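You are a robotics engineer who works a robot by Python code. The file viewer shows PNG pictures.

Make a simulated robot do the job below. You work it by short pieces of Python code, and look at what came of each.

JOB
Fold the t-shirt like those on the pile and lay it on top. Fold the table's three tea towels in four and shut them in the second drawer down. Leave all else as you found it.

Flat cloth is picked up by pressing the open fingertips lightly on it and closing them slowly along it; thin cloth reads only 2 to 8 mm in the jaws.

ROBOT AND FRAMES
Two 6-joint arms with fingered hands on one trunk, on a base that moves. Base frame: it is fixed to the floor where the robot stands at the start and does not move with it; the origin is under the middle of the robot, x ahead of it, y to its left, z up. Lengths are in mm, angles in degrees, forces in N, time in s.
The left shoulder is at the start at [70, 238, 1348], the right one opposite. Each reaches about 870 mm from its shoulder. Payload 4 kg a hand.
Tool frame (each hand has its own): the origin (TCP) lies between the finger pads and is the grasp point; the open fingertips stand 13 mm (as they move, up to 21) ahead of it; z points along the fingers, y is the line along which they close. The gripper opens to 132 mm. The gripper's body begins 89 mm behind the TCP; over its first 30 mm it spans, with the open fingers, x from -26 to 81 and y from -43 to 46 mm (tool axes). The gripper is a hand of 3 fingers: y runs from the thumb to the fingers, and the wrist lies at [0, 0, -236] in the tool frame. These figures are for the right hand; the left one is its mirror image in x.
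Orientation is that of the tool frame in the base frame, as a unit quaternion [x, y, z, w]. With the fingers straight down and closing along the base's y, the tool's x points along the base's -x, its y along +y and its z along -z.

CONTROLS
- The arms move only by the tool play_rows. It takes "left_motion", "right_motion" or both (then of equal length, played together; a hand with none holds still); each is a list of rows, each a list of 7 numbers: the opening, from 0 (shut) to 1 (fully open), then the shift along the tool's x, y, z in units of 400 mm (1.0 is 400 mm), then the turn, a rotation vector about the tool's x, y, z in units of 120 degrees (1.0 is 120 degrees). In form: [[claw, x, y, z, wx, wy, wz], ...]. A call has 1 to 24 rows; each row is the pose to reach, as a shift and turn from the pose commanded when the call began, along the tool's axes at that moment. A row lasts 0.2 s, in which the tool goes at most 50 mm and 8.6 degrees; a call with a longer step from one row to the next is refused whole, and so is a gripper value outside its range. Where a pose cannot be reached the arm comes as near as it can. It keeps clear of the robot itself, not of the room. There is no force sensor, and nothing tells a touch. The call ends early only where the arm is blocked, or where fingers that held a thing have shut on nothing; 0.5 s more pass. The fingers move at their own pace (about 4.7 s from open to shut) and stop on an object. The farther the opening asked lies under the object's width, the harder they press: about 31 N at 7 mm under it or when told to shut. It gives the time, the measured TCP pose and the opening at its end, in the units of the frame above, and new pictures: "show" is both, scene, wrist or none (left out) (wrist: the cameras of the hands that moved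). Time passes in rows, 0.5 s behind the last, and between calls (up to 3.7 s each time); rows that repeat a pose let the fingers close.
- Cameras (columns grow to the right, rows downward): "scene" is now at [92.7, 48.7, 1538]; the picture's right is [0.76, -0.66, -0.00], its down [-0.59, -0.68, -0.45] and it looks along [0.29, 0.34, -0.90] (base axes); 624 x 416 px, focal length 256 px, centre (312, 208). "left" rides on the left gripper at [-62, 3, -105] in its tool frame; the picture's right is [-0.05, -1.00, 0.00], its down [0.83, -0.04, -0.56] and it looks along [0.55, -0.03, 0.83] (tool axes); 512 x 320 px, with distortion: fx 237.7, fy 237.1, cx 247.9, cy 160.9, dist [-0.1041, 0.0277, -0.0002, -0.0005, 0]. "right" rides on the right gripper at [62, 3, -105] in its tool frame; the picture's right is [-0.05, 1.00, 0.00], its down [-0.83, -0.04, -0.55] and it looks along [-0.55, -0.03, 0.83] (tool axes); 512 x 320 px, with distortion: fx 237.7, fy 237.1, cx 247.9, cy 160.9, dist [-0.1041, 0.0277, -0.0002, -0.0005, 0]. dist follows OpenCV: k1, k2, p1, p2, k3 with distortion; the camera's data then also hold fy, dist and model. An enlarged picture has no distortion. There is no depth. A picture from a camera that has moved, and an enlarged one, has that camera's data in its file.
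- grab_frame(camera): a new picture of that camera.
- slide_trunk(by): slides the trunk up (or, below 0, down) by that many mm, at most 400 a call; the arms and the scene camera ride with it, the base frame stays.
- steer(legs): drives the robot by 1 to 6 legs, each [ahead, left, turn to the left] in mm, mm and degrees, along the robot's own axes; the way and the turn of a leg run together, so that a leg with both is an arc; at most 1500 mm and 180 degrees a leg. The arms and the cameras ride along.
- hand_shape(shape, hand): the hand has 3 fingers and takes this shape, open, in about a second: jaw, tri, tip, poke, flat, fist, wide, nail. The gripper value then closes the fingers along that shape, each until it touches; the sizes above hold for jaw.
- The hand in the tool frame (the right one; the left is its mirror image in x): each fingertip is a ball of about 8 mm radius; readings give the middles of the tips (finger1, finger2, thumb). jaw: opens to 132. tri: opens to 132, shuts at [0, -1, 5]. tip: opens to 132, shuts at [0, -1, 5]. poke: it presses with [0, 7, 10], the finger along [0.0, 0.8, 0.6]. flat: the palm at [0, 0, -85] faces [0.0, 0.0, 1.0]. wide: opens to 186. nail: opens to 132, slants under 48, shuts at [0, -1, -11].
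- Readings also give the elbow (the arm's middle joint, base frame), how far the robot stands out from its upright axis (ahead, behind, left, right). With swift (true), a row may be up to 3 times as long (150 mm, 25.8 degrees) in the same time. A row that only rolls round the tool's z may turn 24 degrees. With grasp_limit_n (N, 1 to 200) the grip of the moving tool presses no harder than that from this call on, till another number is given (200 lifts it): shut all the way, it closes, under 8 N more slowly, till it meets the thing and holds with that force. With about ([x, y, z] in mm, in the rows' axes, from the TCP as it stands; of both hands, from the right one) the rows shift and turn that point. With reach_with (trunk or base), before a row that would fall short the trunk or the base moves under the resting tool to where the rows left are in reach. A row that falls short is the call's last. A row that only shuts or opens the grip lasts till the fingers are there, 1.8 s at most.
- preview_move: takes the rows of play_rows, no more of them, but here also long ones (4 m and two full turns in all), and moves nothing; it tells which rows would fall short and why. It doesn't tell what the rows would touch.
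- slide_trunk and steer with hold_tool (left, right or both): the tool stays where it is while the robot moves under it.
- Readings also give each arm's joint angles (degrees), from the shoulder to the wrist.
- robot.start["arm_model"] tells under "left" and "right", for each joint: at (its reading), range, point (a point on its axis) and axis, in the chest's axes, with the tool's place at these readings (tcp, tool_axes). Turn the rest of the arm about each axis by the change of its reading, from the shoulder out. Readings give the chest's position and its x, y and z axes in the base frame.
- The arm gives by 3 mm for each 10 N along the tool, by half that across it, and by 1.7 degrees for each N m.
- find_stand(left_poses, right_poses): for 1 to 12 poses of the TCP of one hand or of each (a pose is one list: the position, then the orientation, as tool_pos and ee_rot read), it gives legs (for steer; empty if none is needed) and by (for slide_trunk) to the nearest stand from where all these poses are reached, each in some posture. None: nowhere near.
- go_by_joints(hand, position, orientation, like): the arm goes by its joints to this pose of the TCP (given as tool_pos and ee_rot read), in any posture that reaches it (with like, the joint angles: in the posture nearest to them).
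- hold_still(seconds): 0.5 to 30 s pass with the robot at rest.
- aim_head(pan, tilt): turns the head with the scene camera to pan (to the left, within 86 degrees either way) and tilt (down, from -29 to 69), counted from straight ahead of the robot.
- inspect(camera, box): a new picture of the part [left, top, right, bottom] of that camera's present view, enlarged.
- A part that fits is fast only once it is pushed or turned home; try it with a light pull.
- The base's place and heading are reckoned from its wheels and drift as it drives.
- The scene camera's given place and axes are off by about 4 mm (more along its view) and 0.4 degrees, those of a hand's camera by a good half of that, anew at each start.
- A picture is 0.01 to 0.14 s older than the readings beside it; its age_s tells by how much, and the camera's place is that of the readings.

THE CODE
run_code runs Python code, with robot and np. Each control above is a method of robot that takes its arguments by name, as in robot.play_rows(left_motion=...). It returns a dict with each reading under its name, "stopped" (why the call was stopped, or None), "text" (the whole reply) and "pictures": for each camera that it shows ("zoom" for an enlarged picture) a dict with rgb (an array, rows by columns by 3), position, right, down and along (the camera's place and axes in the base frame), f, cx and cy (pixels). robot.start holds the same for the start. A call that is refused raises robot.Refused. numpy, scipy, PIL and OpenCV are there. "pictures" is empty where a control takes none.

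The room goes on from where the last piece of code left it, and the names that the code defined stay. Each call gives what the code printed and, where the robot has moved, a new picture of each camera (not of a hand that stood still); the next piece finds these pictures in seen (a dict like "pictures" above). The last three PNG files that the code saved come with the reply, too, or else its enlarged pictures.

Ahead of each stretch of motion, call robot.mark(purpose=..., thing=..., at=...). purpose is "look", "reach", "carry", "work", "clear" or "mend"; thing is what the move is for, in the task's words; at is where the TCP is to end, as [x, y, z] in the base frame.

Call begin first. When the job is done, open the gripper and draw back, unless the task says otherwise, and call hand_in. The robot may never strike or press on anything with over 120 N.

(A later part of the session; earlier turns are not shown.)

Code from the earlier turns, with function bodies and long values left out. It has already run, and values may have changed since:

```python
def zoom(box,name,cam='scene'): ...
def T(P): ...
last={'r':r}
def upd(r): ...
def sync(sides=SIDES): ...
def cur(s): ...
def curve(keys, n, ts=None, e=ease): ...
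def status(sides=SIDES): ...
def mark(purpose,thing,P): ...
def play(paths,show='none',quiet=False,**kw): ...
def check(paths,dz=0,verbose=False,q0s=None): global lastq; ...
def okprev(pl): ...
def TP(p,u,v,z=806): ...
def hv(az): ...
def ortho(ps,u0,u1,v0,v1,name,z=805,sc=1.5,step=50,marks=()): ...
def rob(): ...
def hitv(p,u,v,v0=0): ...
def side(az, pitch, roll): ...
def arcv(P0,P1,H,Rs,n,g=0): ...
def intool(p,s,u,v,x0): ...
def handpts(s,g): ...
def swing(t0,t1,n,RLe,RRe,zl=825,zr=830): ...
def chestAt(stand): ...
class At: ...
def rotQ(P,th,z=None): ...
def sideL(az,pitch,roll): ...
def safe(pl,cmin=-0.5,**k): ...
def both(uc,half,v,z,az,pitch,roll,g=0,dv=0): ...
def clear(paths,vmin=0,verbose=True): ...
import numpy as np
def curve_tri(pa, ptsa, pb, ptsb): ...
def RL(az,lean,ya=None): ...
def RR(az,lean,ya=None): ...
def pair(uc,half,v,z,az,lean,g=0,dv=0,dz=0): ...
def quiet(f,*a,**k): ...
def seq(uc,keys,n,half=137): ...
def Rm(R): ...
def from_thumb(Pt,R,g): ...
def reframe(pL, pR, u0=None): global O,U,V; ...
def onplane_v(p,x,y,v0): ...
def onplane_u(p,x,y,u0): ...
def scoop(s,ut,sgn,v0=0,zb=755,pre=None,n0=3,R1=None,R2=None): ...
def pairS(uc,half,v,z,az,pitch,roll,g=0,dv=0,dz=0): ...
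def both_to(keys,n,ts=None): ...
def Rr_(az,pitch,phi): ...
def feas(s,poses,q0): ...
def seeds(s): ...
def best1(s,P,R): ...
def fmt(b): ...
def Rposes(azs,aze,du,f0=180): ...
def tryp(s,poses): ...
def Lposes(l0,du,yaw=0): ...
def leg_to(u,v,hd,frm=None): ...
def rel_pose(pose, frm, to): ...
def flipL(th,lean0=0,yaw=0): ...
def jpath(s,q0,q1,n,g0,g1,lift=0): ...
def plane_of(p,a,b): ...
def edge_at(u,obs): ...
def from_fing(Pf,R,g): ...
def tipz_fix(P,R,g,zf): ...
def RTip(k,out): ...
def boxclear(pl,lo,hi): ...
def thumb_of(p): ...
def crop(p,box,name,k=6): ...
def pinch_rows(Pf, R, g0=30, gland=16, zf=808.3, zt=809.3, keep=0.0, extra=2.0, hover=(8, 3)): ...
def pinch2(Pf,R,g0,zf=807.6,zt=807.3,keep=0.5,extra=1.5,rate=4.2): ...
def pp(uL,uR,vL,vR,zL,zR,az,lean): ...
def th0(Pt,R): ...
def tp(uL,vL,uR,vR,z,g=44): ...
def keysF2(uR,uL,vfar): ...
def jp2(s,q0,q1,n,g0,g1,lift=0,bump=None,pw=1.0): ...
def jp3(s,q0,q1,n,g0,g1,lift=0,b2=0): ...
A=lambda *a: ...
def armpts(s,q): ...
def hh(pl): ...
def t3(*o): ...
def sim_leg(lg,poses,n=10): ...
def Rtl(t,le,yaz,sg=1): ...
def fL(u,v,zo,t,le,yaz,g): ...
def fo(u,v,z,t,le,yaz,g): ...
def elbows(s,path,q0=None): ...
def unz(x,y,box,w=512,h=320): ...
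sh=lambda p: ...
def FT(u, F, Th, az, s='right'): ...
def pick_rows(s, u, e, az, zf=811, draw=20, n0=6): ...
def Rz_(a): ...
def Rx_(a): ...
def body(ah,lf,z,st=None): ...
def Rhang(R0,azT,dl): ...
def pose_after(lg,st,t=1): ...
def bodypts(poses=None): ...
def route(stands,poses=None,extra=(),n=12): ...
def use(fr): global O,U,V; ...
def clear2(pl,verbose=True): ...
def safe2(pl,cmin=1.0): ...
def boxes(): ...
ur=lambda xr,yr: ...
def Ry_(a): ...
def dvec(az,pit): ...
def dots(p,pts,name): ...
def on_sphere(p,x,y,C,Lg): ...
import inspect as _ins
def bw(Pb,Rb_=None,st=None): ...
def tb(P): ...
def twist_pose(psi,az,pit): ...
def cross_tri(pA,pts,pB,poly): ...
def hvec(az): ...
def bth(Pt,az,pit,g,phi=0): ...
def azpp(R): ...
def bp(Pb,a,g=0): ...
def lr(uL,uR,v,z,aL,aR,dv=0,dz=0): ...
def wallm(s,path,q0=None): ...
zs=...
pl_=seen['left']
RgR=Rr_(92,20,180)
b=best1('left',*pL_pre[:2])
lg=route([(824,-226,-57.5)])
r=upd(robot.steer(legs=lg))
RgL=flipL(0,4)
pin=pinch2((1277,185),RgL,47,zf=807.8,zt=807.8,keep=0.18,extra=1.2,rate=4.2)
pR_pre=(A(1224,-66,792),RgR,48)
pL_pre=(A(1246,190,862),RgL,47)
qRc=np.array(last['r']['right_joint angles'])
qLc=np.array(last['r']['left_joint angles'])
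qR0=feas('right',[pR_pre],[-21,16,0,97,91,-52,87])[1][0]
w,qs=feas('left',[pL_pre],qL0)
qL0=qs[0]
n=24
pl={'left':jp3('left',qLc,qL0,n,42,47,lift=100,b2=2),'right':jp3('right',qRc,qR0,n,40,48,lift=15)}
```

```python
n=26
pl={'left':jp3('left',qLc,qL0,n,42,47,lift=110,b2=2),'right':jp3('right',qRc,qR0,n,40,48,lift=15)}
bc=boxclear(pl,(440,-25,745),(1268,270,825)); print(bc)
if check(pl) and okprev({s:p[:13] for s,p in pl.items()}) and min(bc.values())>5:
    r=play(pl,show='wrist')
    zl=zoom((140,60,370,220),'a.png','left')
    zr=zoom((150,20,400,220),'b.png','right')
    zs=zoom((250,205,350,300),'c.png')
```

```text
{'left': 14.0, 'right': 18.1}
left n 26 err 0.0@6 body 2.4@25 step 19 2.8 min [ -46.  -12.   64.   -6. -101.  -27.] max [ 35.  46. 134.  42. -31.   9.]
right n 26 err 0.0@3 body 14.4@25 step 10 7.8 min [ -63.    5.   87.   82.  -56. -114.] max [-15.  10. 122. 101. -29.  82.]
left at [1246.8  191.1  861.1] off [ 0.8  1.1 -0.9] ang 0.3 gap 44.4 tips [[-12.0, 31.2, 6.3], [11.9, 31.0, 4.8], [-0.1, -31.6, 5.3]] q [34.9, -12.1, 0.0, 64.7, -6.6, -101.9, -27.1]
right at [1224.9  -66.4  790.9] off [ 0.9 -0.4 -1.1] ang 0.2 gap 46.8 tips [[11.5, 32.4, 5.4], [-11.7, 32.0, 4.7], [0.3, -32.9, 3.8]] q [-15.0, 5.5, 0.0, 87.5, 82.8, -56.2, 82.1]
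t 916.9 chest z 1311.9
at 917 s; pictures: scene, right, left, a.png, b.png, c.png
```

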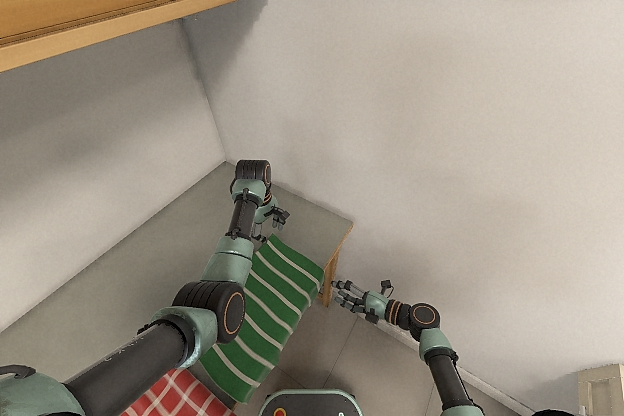

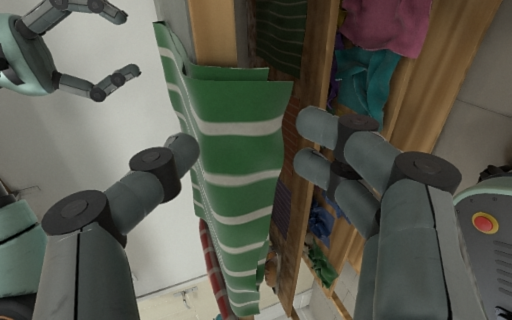

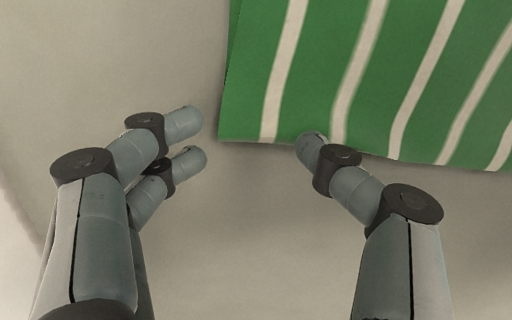

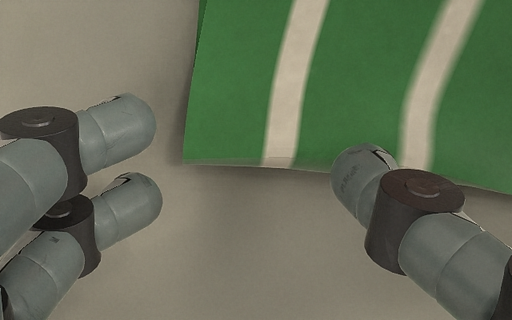

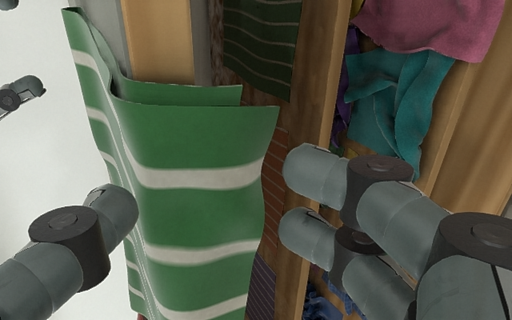

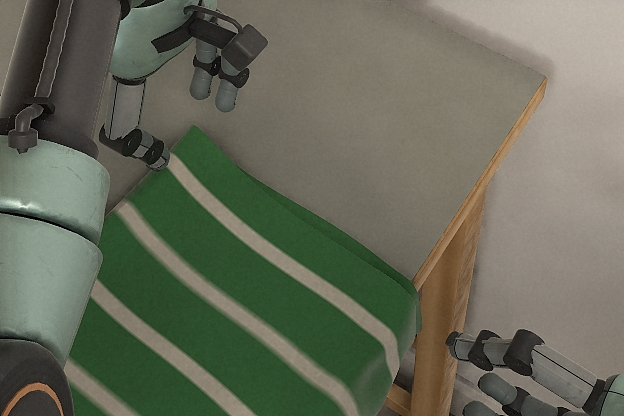

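```python
print('far',t3((zl,183,162),(zr,63,9)),t3((zl,183,162),(zs,194,124)),[TP(zl,x,y,z) for x,y,z in [(183,162,815),(183,162,820),(190,80,808),(200,2,804),(207,2,810),(330,172,815)]])
print('edge',TP(zr,133,80,802),TP(zr,122,3,802),'under',onplane_v(zr,196,84,5),onplane_v(zr,133,80,5))
for v_ in (-5,-10,-15): print(v_,'bottom corner',onplane_v(zr,243,85,v_).round(),'top corner',onplane_v(zr,280,106,v_-5).round())
```

```text
far (array([1268.5,  205.8,  820.5]), array([1.7, 1.7])) (array([1266.5,  206.7,  822.3]), array([1.8, 1.8])) [array([1267.5,  208.1,  815. ]), array([1266.9,  205.8,  820. ]), array([1265.3,  179.3,  808. ]), array([1262.1,  154. ,  804. ]), array([1259.4,  153.2,  810. ]), array([1211.9,  209.8,  815. ])]
edge [1254.9   -4.5  802. ] [1282.4   -8.1  802. ] under [1247.5    5.   771.5] [1252.8    5.   800.7]
-5 bottom corner [1247.   -5.  752.] top corner [1236.  -10.  734.]
-10 bottom corner [1248.  -10.  754.] top corner [1238.  -15.  737.]
-15 bottom corner [1249.  -15.  756.] top corner [1239.  -20.  740.]
at 917 s; pictures: none, as the robot has not moved
```

```python
pin=pinch2((1278,186),RgL,47,zf=807.8,zt=807.8,keep=0.18,extra=1.2,rate=4.2)
L=curve([cur('left'),pin[0]],3)+pin[1:]
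if safe({'left':L},cmin=-5.5):
    mark('reach','green tea towel, far right corner',L[-1][0])
    r=play({'left':L},show='wrist',grasp_limit_n=14)
    zl=zoom((140,80,360,220),'a.png','left')
    zr=zoom((130,0,310,130),'b.png','right')
```

```text
left n 19 err 0.0@1 body 1.7@16 step 16 0.4 min [  30.  -12.   58.   -6. -100.  -28.] max [ 34. -11.  64.  -5. -93. -27.]
clear {'left': (-4.2, 18, 0)}
left at [1234.2  187.7  814.1] off [2.9 1.4 2.6] ang 0.7 gap 8.0 tips [[-12.7, 4.0, 1.5], [11.7, 12.2, 4.1], [-0.1, -6.4, 1.6]] q [30.5, -10.9, 0.0, 63.5, -5.1, -94.9, -27.9]
t 920.7 chest z 1312.0
at 921 s; pictures: scene, left, a.png, b.png
```

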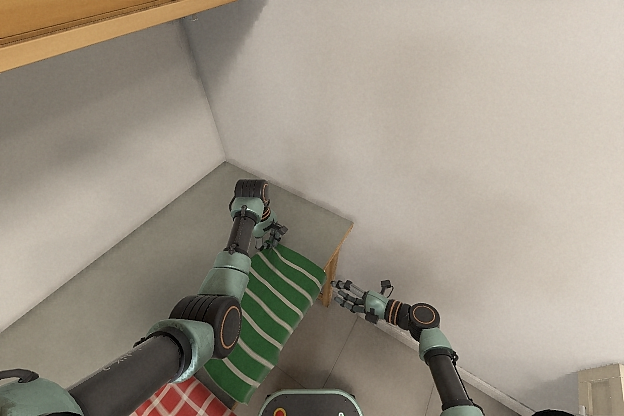

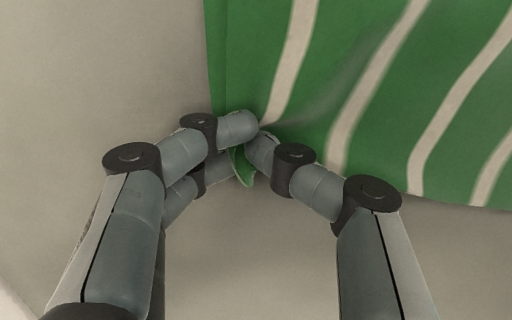

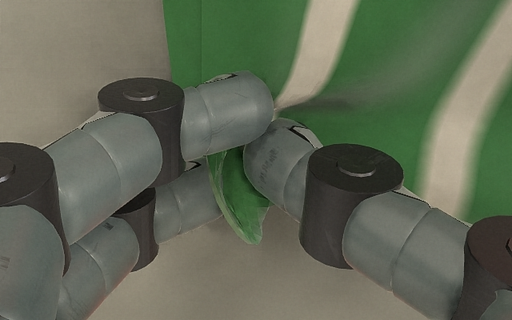

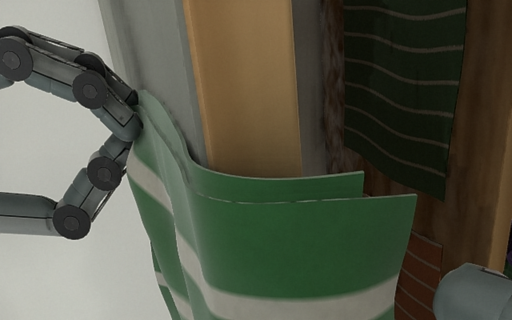

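```python
c=cur('left')
L=curve([c,(A(1232,190,824),flipL(2,4),0),(A(1234,212,836),flipL(5,6),0)],6)
if safe({'left':L},cmin=-5):
    mark('work','green tea towel, second fold',L[-1][0])
    r=play({'left':L},show='wrist')
    zl=zoom((140,60,360,220),'a.png','left')
    zr=zoom((130,0,330,140),'b.png','right')
```

```text
left n 6 err 0.0@1 body 1.7@0 step 8 1.1 min [ 30. -11.  64.  -5. -97. -29.] max [ 31.  -7.  67.   2. -96. -28.]
clear {'left': (0.9, 0, 0)}
left at [1234.   213.6  835.2] off [-0.   1.6 -0.8] ang 0.3 gap 3.2 tips [[-11.9, 1.8, 1.5], [12.6, 9.9, 5.4], [0.8, -6.1, 1.6]] q [31.3, -6.8, 0.0, 66.6, 2.1, -96.7, -29.0]
t 922.6 chest z 1311.9
at 923 s; pictures: scene, left, a.png, b.png
```

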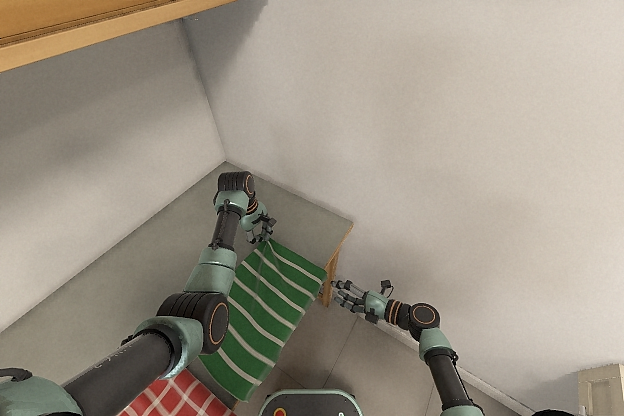

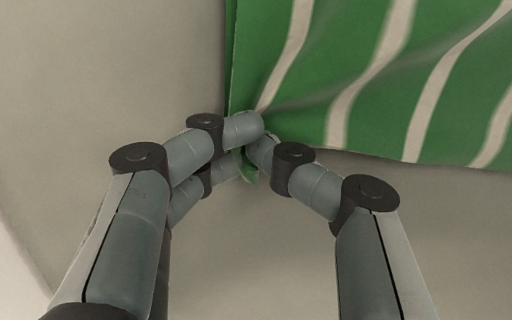

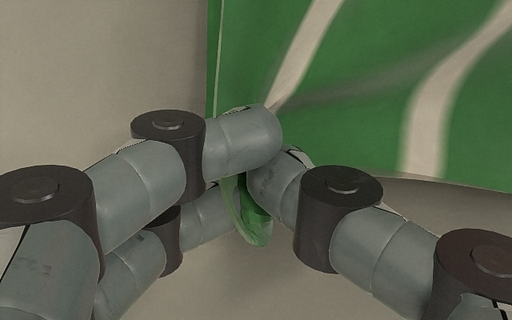

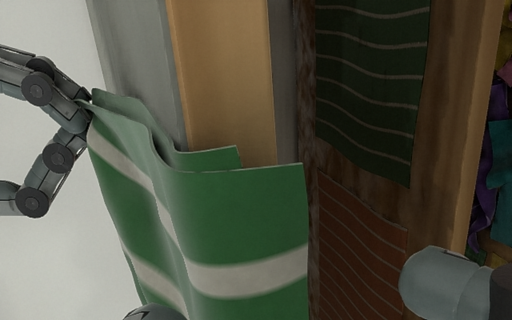

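```python
zs=zoom((305,255,345,295),'a.png')
print('edge',TP(zr,191,148,802),onplane_v(zr,191,148,4),onplane_v(zr,277,163,4))
for u_ in (1238,1243,1248): print(u_,'bottom',onplane_u(zr,237,146,u_).round(1),'top',onplane_u(zr,302,163,u_-6).round(1))
print('cam',T(zr['position']))
```

```text
edge [1258.   -10.4  802. ] [1255.     4.   799.8] [1247.1    4.   772.3]
1238 bottom [1238.    77.6  767.8] top [1232.    57.2  743.9]
1243 bottom [1243.    54.5  773.3] top [1237.    38.2  750.9]
1248 bottom [1248.    31.3  778.8] top [1242.    19.2  757.8]
cam [1290.  -162.8  824.8]
at 923 s; pictures: a.png
```

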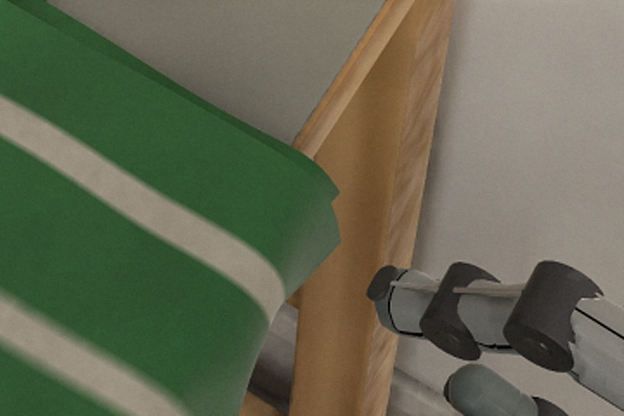

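```python
print('bottom',t3((zs,341,193),(zr,237,146)),'top',t3((zs,342,241),(zr,302,163)),'edge',t3((zs,293,148),(zr,191,148)))
for v_ in (-10,-15,-20,-25): print(v_,onplane_v(zr,237,146,v_).round(1),onplane_v(zr,302,163,v_).round(1),onplane_v(zs,341,193,v_).round(1),onplane_v(zs,342,241,v_).round(1))
```

```text
bottom (array([1256.2,   -7.2,  787.9]), array([0.1, 0.1])) top (array([1250.6,  -11.8,  769.5]), array([0.5, 0.5])) edge (array([1254.7,    9.2,  799.5]), array([0.9, 0.9]))
-10 [1256.9  -10.   788.6] [1249.7  -10.   768.6] [1250.1  -10.   801.5] [1254.4  -10.   761.5]
-15 [1258.   -15.   789.8] [1251.   -15.   770.4] [1239.3  -15.   826.1] [1243.5  -15.   787.4]
-20 [1259.1  -20.   791. ] [1252.3  -20.   772.3] [1228.5  -20.   850.6] [1232.5  -20.   813.3]
-25 [1260.2  -25.   792.1] [1253.7  -25.   774.1] [1217.8  -25.   875.2] [1221.6  -25.   839.3]
at 923 s; pictures: none, as the robot has not moved
```

```python
Rr=curve([cur('right'),from_fing((1229,-28,748),RgR,58),from_fing((1229,-2,751),RgR,58)],6)
Rr+=[from_fing((1229,-2,z),RgR,g) for z,g in ((759,53),(768,47),(778,41),(788,35),(796,30))]
sh=lambda p:[(P-A(0,9,0),R,g) for P,R,g in p]
print(clear({'right':sh(Rr)}),[np.round(thumb_of(p)) for p in Rr[4:]])
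if check({'right':Rr}) and okprev({'right':Rr}):
    mark('reach','green tea towel, near right corner',Rr[-1][0])
    r=play({'right':Rr},show='wrist')
    zr=zoom((150,50,370,200),'b.png','right'); zs=zoom((295,245,345,300),'a.png')
```

```text
clear {'right': (2.8, 10, 0)}
{'right': (2.8, 10, 0)} [array([1228.,   14.,  820.]), array([1228.,   23.,  822.]), array([1228.,   21.,  825.]), array([1228.,   19.,  828.]), array([1228.,   17.,  833.]), array([1228.,   15.,  837.]), array([1228.,   13.,  841.])]
right n 11 err 0.0@4 body 5.8@5 step 15 0.0 min [-14.  -3.  80.  70. -57.  81.] max [ -7.   4.  89.  82. -55.  89.]
right at [1229.1    3.2  812.2] off [ 0.2  2.  -7.1] ang 0.4 gap 47.2 tips [[11.6, 37.4, 7.6], [-11.1, 38.4, 7.1], [-0.2, -22.3, 2.0]] q [-9.7, -3.3, 0.0, 87.6, 70.2, -57.2, 88.5]
t 925.3 chest z 1311.7
at 927 s; pictures: scene, right, b.png, a.png
```

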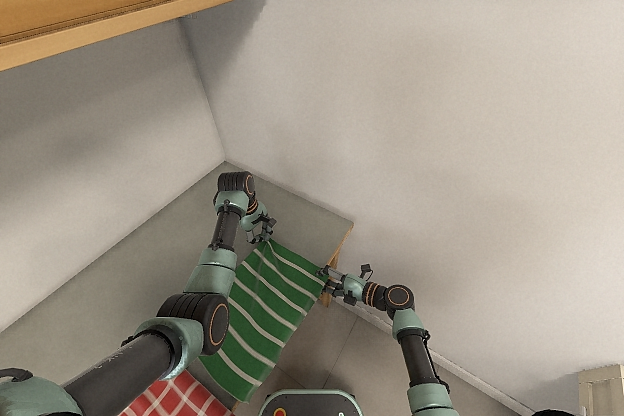

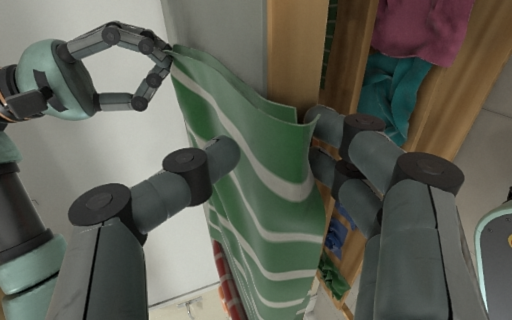

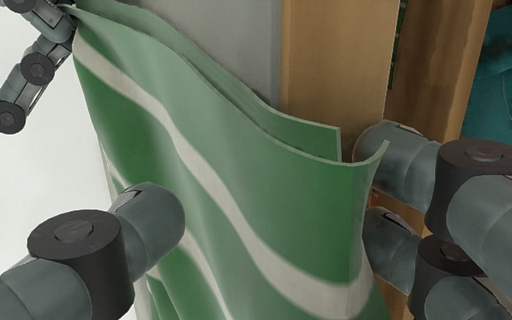

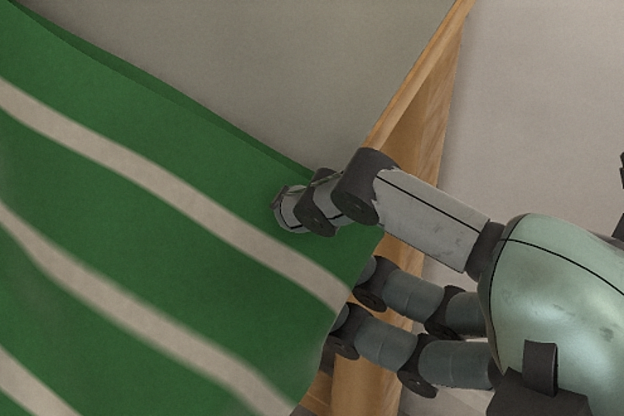

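```python
Rr=[from_fing((1229,v,z),RgR,g) for v,z,g in ((-4,778,44),(-8,777,44),(-8,784,39),(-8,791,34),(-8,797,29))]
if check({'right':Rr}):
    r=play({'right':Rr},show='wrist')
    zr=zoom((150,50,370,200),'b.png','right'); zs=zoom((295,245,345,300),'a.png')
```

```text
right n 5 err 0.0@1 body 6.2@0 step 5 0.0 min [-11.  -3.  86.  71. -57.  86.] max [-10.  -2.  90.  72. -57.  89.]
right at [1228.8   -4.7  818.7] off [-0.1  0.3 -1.2] ang 0.2 gap 27.6 tips [[11.9, 22.4, 4.3], [-11.4, 22.6, 3.6], [0.1, -19.3, 3.2]] q [-10.4, -2.3, 0.0, 89.2, 71.0, -57.6, 89.3]
t 928.7 chest z 1312.0
at 929 s; pictures: scene, right, b.png, a.png
```

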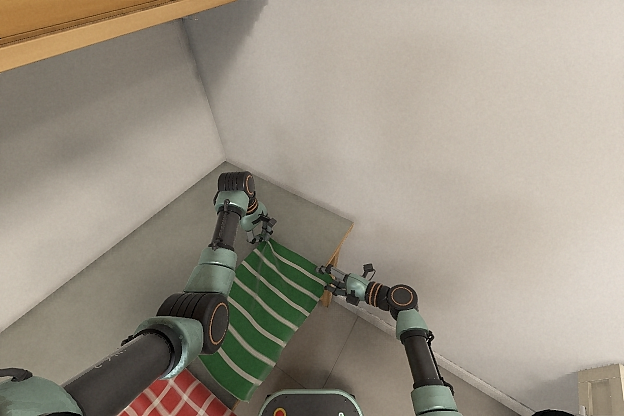

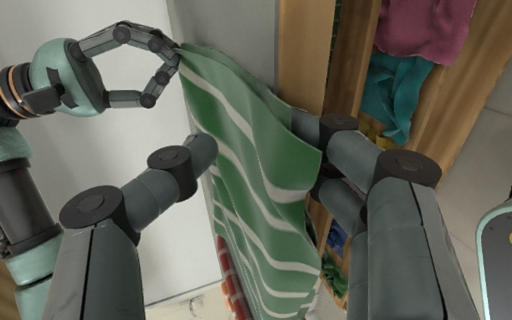

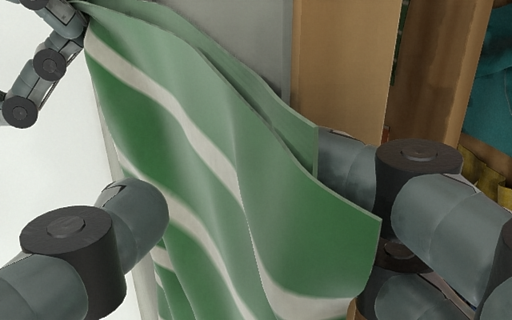

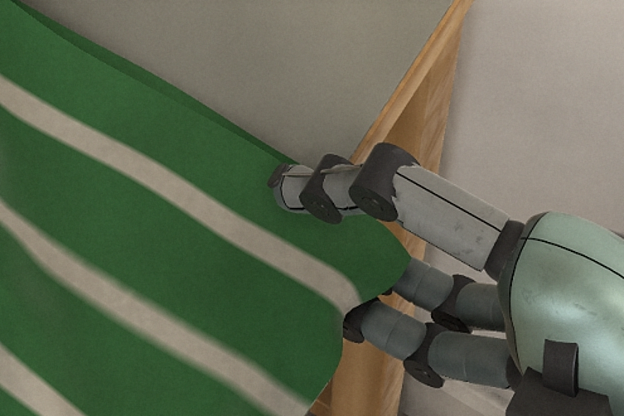

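```python
Rr=[from_fing((1229,v,z),RgR,g) for v,z,g in ((-7,804,25),(-4,810,21),(1,813,17),(5,813,13),(6,813,8),(6,813,3),(6,813,0),(6,813,0),(6,813,0))]
print(clear({'right':[(P-A(0,4,0),R,g) for P,R,g in Rr]}))
if check({'right':Rr}):
    r=play({'right':Rr},show='wrist',grasp_limit_n=14)
    zr=zoom((170,60,370,190),'b.png','right')
```

```text
clear {'right': (2.5, 3, 0)}
{'right': (2.5, 3, 0)}
right n 9 err 0.0@6 body 5.4@3 step 5 0.0 min [-11.  -4.  89.  69. -58.  90.] max [-10.  -3.  91.  70. -57.  91.]
right at [1229.4    4.8  821.4] off [ 0.3  0.7 -0.8] ang 0.2 gap 0.0 tips [[11.9, 5.1, 6.3], [-11.5, 4.2, 6.2], [0.1, -8.0, 5.0]] q [-9.6, -3.5, 0.0, 88.9, 69.4, -57.7, 89.9]
t 931.5 chest z 1311.9
at 932 s; pictures: scene, right, b.png
```

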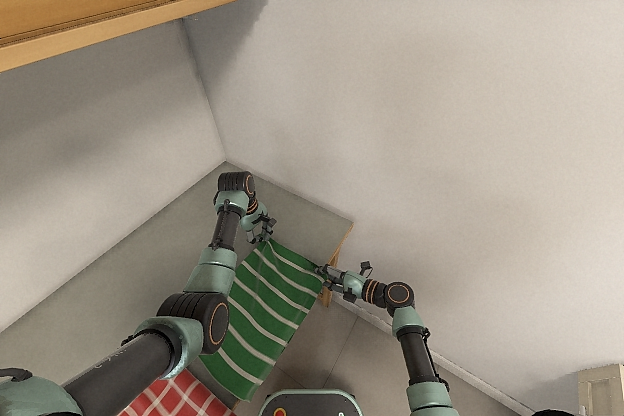

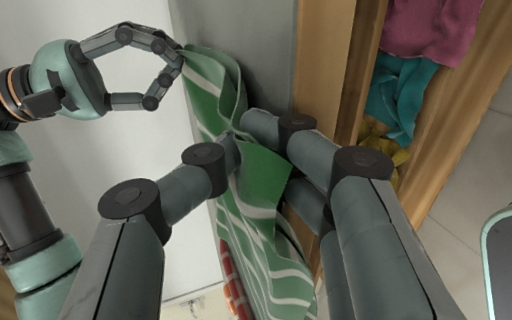

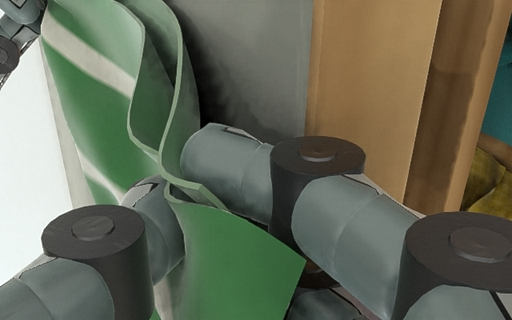

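```python
keys=[((A(1222,212,846),flipL(8,7),0),(A(1222,-8,840),Rr_(94,20,166),0)),
      ((A(1204,212,872),flipL(16,10),0),(A(1207,-13,866),Rr_(98,22,134),0)),
      ((A(1176,212,900),flipL(26,11),0),(A(1180,-14,900),Rr_(104,24,88),0))]
pl=both_to(keys,15)
if safe(pl,cmin=-3):
    mark('work','green tea towel, second fold',(898,-16,830))
    r=play(pl,show='none')
    if not r['bad']:
        u0,v0,h0=rob()
        lg=route([(u0-185,v0+8,h0)])
        zr=zoom((170,60,370,190),'b.png','right'); zl=zoom((140,60,360,220),'a.png','left')
```

```text
left n 15 err 0.0@8 body 6.0@0 step 7 1.8 min [  13.   -7.   69.    3. -100.  -30.] max [ 30.   7. 101.  30. -96. -28.]
right n 15 err 0.0@6 body 4.5@14 step 8 8.1 min [-13.  -5.  90.  59. -77.  11.] max [-10.  -2. 109.  69. -58.  87.]
clear {'left': (23.4, 0, 0), 'right': (6.9, 0, 1)}
left at [1175.2  213.   899.3] off [-0.8  1.  -0.7] ang 0.4 gap 3.2 tips [[-11.9, 1.8, 1.5], [12.1, 9.3, 5.0], [0.8, -6.1, 1.6]] q [12.9, 7.0, 0.0, 101.0, 30.6, -96.5, -27.7]
right at [1180.7  -12.3  899.1] off [ 0.7  1.7 -0.9] ang 0.2 gap 0.0 tips [[11.9, 5.1, 6.3], [-11.5, 4.2, 6.2], [-0.2, -7.0, 4.3]] q [-13.0, -4.7, 0.0, 108.8, 59.0, -76.8, 10.5]
t 936.3 chest z 1311.9
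{'wall': 190, 'counter': 621, 'table': 44, 'shelf': 63}
at 937 s; pictures: scene, right, left, b.png, a.png
```

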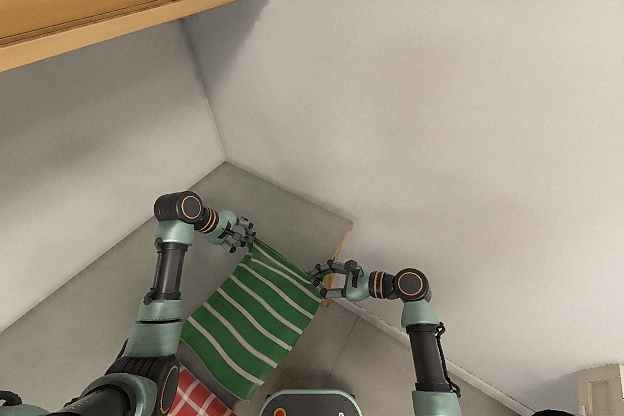

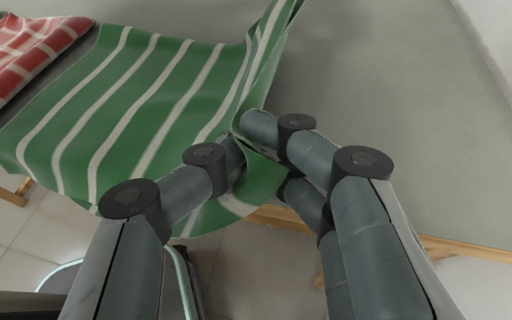

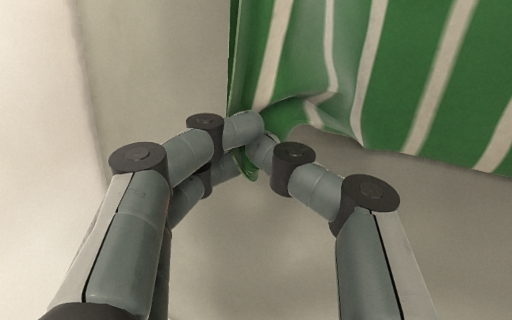

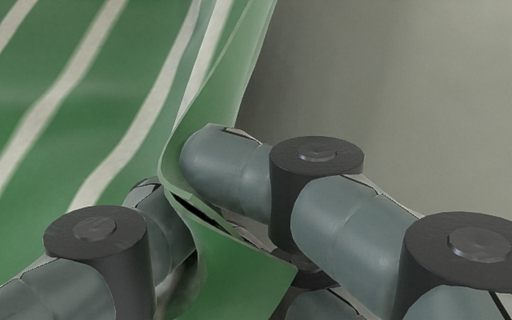

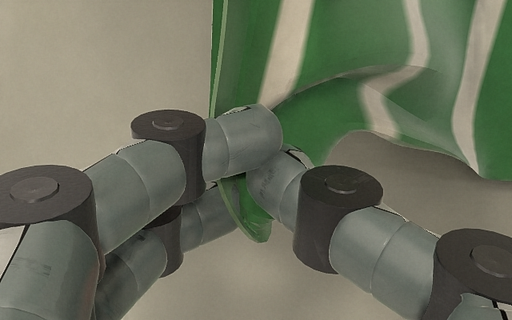

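```python
r=upd(robot.steer(legs=lg)); sync(); print(r['stopped'],rob()); status()
zs=zoom((220,220,370,350),'a.png')
zr=zoom((100,10,380,270),'b.png','right')
zl=zoom((280,0,512,190),'c.png','left')
```

```text
None (np.float64(635.9609745805981), np.float64(-222.06883612205084), np.float64(-56.8020329055384))
left at [984.3 217.4 899. ] off [0. 0. 0.] ang 0.0 gap 3.2 tips [[-11.9, 1.8, 1.5], [12.1, 9.3, 5.0], [0.8, -6.1, 1.6]] q [12.9, 7.1, 0.0, 101.0, 30.7, -96.5, -27.7]
right at [991.7  -7.9 899.5] off [0. 0. 0.] ang 0.0 gap 0.0 tips [[11.9, 5.1, 6.3], [-11.5, 4.2, 6.2], [-0.2, -7.0, 4.3]] q [-13.1, -4.7, 0.0, 108.9, 59.1, -76.7, 10.3]
t 938.9 chest z 1311.9
at 939 s; pictures: scene, right, left, a.png, b.png, c.png
```

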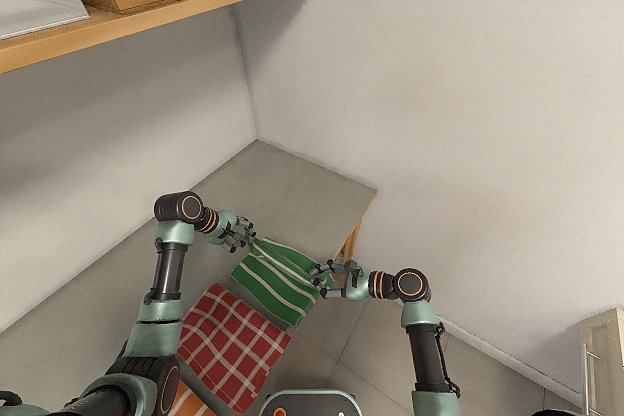

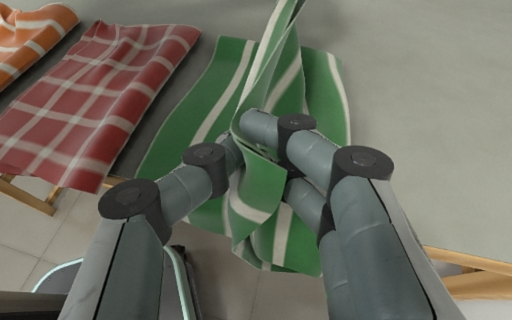

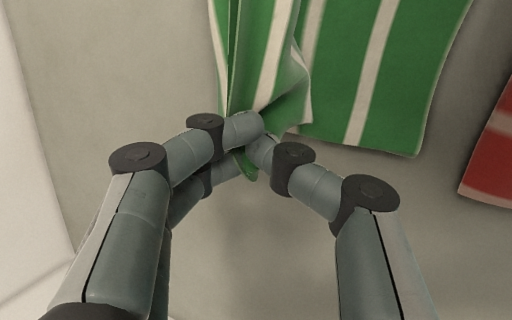

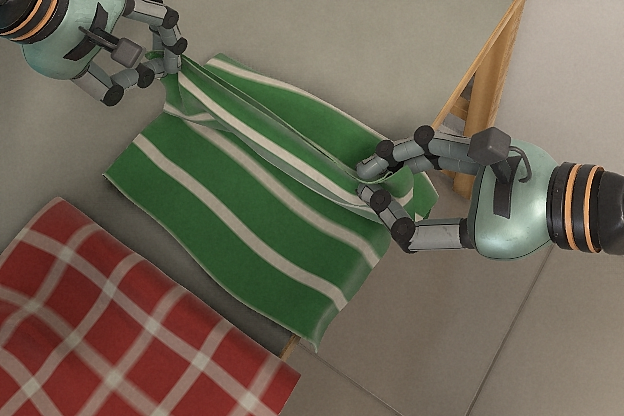

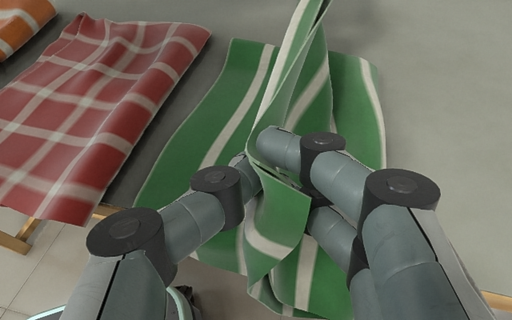

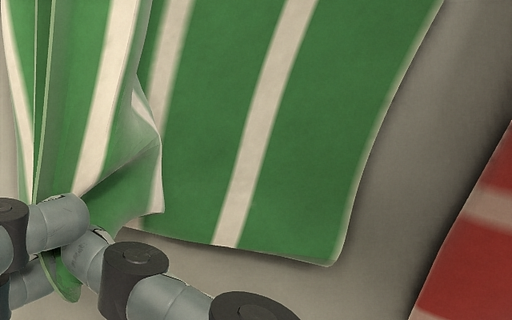

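```python
pl_=seen['left'];pr_=seen['right']
print('far left corner',t3((zl,333,265),(zr,233,38)),TP(zl,333,265,812),TP(zl,372,150,806),TP(zl,445,2,805),'closed',TP(zl,140,237,812))
print('near-left',TP(zs,298,336,804),TP(zr,135,203,804),'edge',TP(zs,284,350,802),TP(zs,436,127,802),TP(pr_,425,247,802),TP(pr_,110,178,802))
print('crease',TP(zr,378,66,815),TP(zr,386,150,815),TP(zs,218,53,815),'red',TP(zs,60,197,818),TP(zs,280,358,818))
```

```text
far left corner (array([891.3, 227. , 821.1]), array([0.1, 0.1])) [888.9 229.5 812. ] [888.6 179.7 806. ] [883.  128.6 805. ] closed [978.3 232.8 812. ]
near-left [880.6   2.2 804. ] [876.5   3.5 804. ] edge [866.    5.8 802. ] [1110.4    3.8  802. ] [1142.5   -2.1  802. ] [850.7  -5.7 802. ]
crease [1061.   220.6  815. ] [1071.5   99.5  815. ] [1054.9  230.6  815. ] red [856.2 248.3 818. ] [856.8   1.4 818. ]
at 939 s; pictures: none, as the robot has not moved
```

```python
fin=((A(925,211,838),flipL(32,12),0),(A(905,-14,833),Rr_(117,27,22),0))
pl=both_to([((A(955,213,872),flipL(30,12),0),(A(941,-12,870),Rr_(110,26,55),0)),fin],11)
print(boxclear(pl,(660,-25,795),(860,260,832)))
if safe(pl):
    r=play(pl,show='wrist')
    zs=zoom((215,220,365,350),'a.png');zl=zoom((150,0,390,190),'b.png','left');zr=zoom((130,40,400,240),'c.png','right')
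```

```text
{'left': 12.3, 'right': 26.7}
left n 11 err 0.0@4 body 17.2@0 step 10 1.0 min [ -2.   8. 101.  32. -95. -33.] max [ 12.  16. 104.  43. -79. -28.]
right n 11 err 0.0@6 body -2.5@10 step 13 8.2 min [-18. -12. 101.  52. -84. -72.] max [-14.  -5. 109.  59. -77.   6.]
clear {'left': (20.2, 10, 2), 'right': (19.0, 10, 2)}
at 939 s; pictures: none, as the robot has not moved
```

```python
for azR,pit in ((110,27),(117,20),(124,27),(108,20)):
    fin=((A(925,211,838),flipL(32,12),0),(A(905,-14,833),Rr_(azR,pit,22),0))
    pl=both_to([((A(955,213,872),flipL(30,12),0),(A(941,-12,870),Rr_((104+azR)/2,(24+pit)/2,55),0)),fin],12)
    print(azR,pit,check({'right':pl['right']}))
```

```text
right n 12 err 0.0@7 body -4.2@11 step 11 7.1 min [-22. -13. 105.  51. -78. -71.] max [-14.  -5. 109.  58. -77.   6.]
110 27 False
right n 12 err 0.0@7 body 0.7@11 step 11 7.4 min [-17.  -9.  96.  59. -82. -76.] max [-14.  -5. 108.  63. -77.   6.]
117 20 True
right n 12 err 0.0@7 body -1.4@11 step 11 7.9 min [-14. -11.  98.  52. -90. -74.] max [-13.  -5. 108.  59. -77.   6.]
124 27 False
right n 12 err 0.0@7 body -1.3@11 step 11 7.0 min [-22. -10. 100.  59. -77. -75.] max [-14.  -5. 109.  63. -74.   6.]
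108 20 False
at 939 s; pictures: none, as the robot has not moved
```

```python
fin=((A(925,211,838),flipL(32,12),0),(A(905,-15,832),Rr_(119,18,22),0))
pl=both_to([((A(955,213,872),flipL(30,12),0),(A(941,-12,870),Rr_(111,21,55),0)),fin],12)
print(boxclear(pl,(660,-25,795),(860,260,832)))
if safe(pl):
    r=play(pl,show='wrist')
    zs=zoom((215,220,365,350),'a.png');zl=zoom((150,0,390,190),'b.png','left');zr=zoom((130,40,400,240),'c.png','right')
```

```text
{'left': 12.3, 'right': 27.4}
left n 12 err 0.0@4 body 17.1@0 step 9 0.9 min [ -2.   8. 101.  32. -95. -33.] max [ 12.  16. 104.  43. -79. -28.]
right n 12 err 0.0@7 body 1.9@11 step 11 7.5 min [-16.  -7.  93.  59. -83. -78.] max [-14.  -5. 108.  66. -77.   6.]
clear {'left': (20.2, 11, 2), 'right': (18.2, 11, 2)}
left at [923.6 209.5 837.9] off [-1.4 -1.5 -0.1] ang 0.4 gap 2.4 tips [[-12.5, -0.4, 0.8], [12.1, 9.3, 5.0], [0.8, -6.1, 1.6]] q [-2.6, 16.4, 0.0, 103.9, 43.2, -79.2, -32.9]
right at [904.9 -13.4 832.9] off [-0.1  1.6  0.9] ang 0.4 gap 0.0 tips [[12.2, 5.7, 6.7], [-11.5, 4.2, 6.2], [0.2, -7.0, 3.4]] q [-14.7, -7.4, 0.0, 93.3, 66.1, -82.8, -78.2]
t 942.3 chest z 1311.9
at 945 s; pictures: scene, right, left, a.png, b.png, c.png
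```

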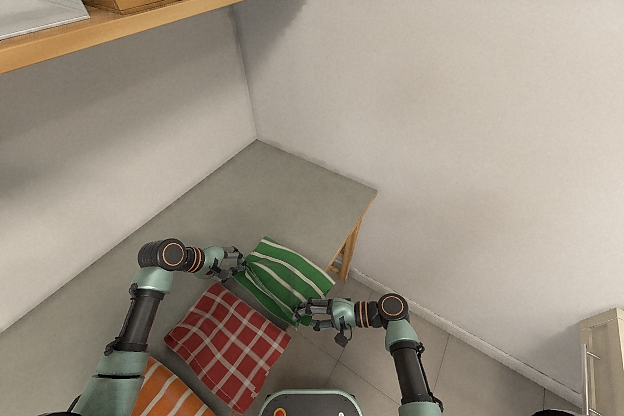

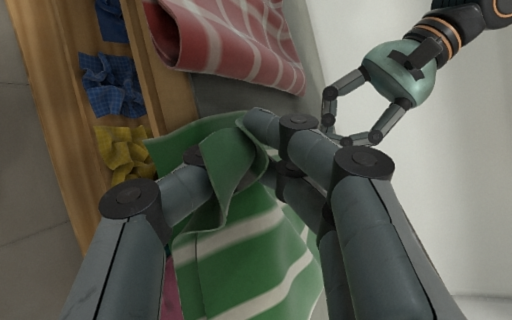

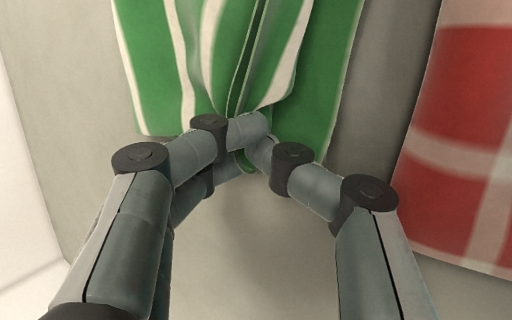

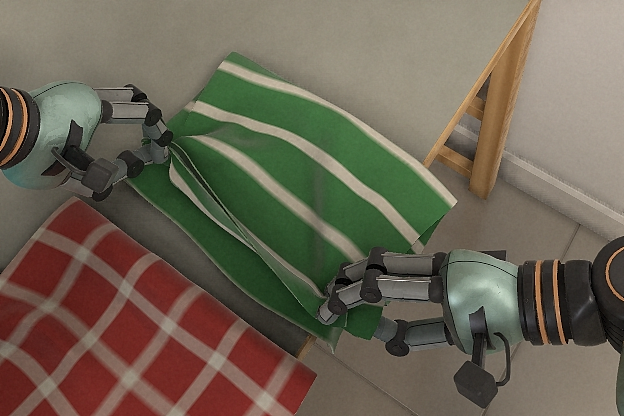

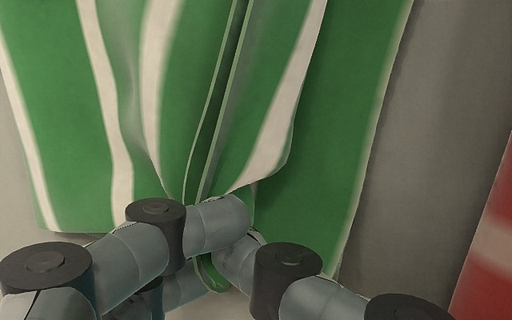

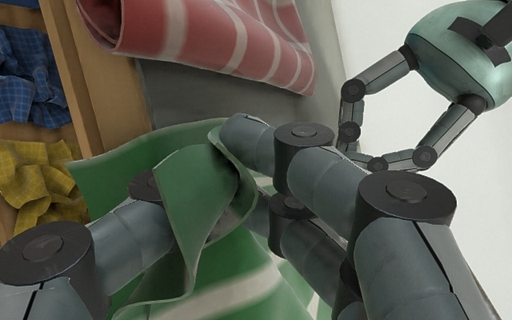

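```python
cL=cur('left');cR=cur('right')
Pf0=cL[0]+cL[1]@A(0,8,5); print(Pf0)
Pf1=Pf0+A(-10,0,-2)
L=[from_fing(Pf0+A(-5,0,-1),flipL(33,12),0),from_fing(Pf1,flipL(33,12),0)]
L+=[from_fing(Pf1+A(-1,-2,0),flipL(30,12),5),from_fing(Pf1+A(-4,-4,-1),flipL(26,12),10),from_fing(Pf1+A(-10,-4,-3),flipL(21,12),13),from_fing(Pf1+A(-17,-4,-4),flipL(16,12),13),from_fing(Pf1+A(-24,-4,-3),flipL(10,12),13),from_fing(Pf1+A(-30,-4,3),flipL(6,12),13)]
L+=curve([L[-1],from_fing(Pf1+A(-36,-5,22),flipL(8,12),16),from_fing(Pf1+A(-40,-12,52),flipL(14,12),24)],4)
Rr=curve([cR,(A(902,-21,828),Rr_(119,17,12),0)],6); Rr+=[Rr[-1]]*6
pl={'left':L,'right':Rr}
bc=boxclear(pl,(660,-25,795),(858,255,828));print(bc,[np.round(thumb_of(p)) for p in L])
if safe(pl) and bc['left']>-3:
    mark('clear','green tea towel',L[-1][0])
    r=play(pl,show='wrist')
    zs=zoom((215,220,365,350),'a.png');zl=zoom((130,0,390,210),'b.png','left')
```

```text
[934.4 210.  838.1]
{'left': 3.3, 'right': 24.7} [array([915., 210., 829.]), array([910., 210., 828.]), array([904., 208., 826.]), array([896., 206., 824.]), array([886., 206., 823.]), array([878., 206., 825.]), array([871., 206., 829.]), array([864., 206., 837.]), array([859., 206., 847.]), array([853., 204., 860.]), array([847., 201., 872.]), array([844., 198., 879.])]
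left n 12 err 0.0@11 body 18.5@7 step 15 6.0 min [  -4.    9.  102.   24. -109.  -33.] max [  7.  18. 115.  45. -77. -20.]
right n 12 err 0.0@3 body 2.0@0 step 2 2.0 min [-15.  -7.  92.  66. -83. -89.] max [-15.  -6.  93.  68. -83. -79.]
clear {'left': (13.4, 4, 2), 'right': (18.2, 1, 2)}
left at [863.7 198.4 887.9] off [-0.1 -0.6 -0.1] ang 0.3 gap 22.4 tips [[-12.2, 19.3, 5.3], [12.1, 20.3, 4.4], [0.4, -20.3, 4.7]] q [0.7, 17.2, 0.0, 115.4, 36.4, -106.7, -20.3]
right at [901.4 -20.9 828.4] off [-0.6  0.1  0.4] ang 0.2 gap 0.0 tips [[12.2, 5.7, 6.7], [-11.5, 4.2, 6.2], [0.2, -7.0, 3.4]] q [-15.4, -6.4, 0.0, 92.6, 67.8, -82.8, -89.3]
t 951.4 chest z 1311.9
at 953 s; pictures: scene, right, left, a.png, b.png
```

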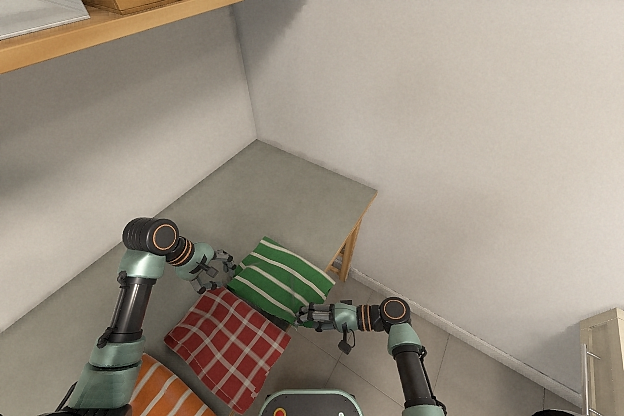

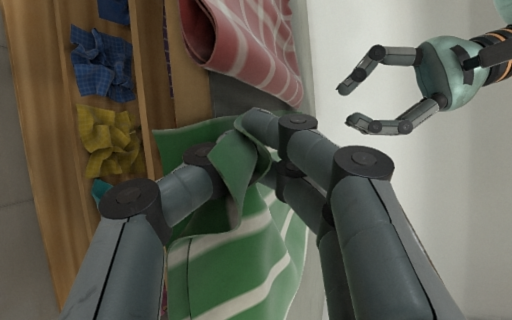

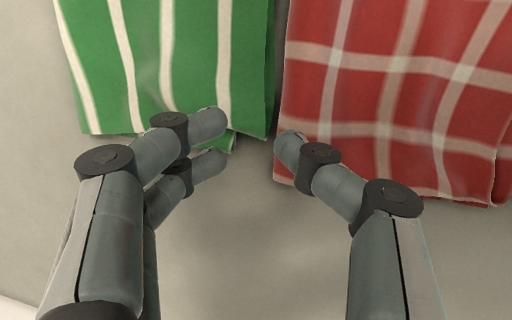

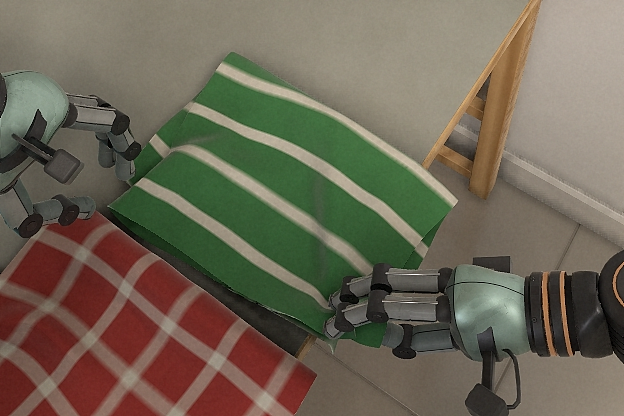

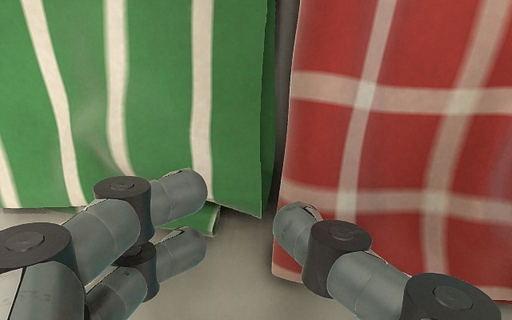

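```python
cR=cur('right'); tR=thumb_of(cR); print(tR)
Rr=[from_thumb(tR+A(0,0,0),cR[1],5),from_thumb(tR+A(0,0,0),cR[1],10),from_thumb(tR+A(0,-1,-1),cR[1],15),from_thumb(tR+A(1,-3,-2),cR[1],20),from_thumb(tR+A(3,-9,-4),cR[1],25)]
Rr+=curve([Rr[-1],from_thumb(tR+A(14,-34,-10),cR[1],32),from_thumb(tR+A(40,-72,-4),cR[1],40)],5)
if safe({'right':Rr}):
    mark('clear','green tea towel',Rr[-1][0])
    r=play({'right':Rr},show='wrist')
    zs=zoom((215,220,365,350),'a.png')
    ortho(zs,820,1110,-60,290,'o1.png',z=815,sc=2.2,step=20)
    zr=zoom((100,30,400,320),'c.png','right')
```

```text
[899.8 -20.8 818.4]
right n 10 err 0.0@2 body 2.5@2 step 18 0.0 min [-16.  -7.  93.  67. -83. -89.] max [-15.   7.  96.  81. -82. -87.]
clear {'right': (18.7, 1, 2)}
right at [942.4 -86.1 843. ] off [-0.5 -0.1  0.3] ang 0.2 gap 40.0 tips [[11.2, 28.3, 5.1], [-11.3, 28.5, 5.9], [-0.6, -29.4, 4.5]] q [-16.4, 7.1, 0.0, 96.1, 80.9, -82.4, -86.6]
t 960.3 chest z 1311.9
at 961 s; pictures: scene, right, a.png, o1.png, c.png
```

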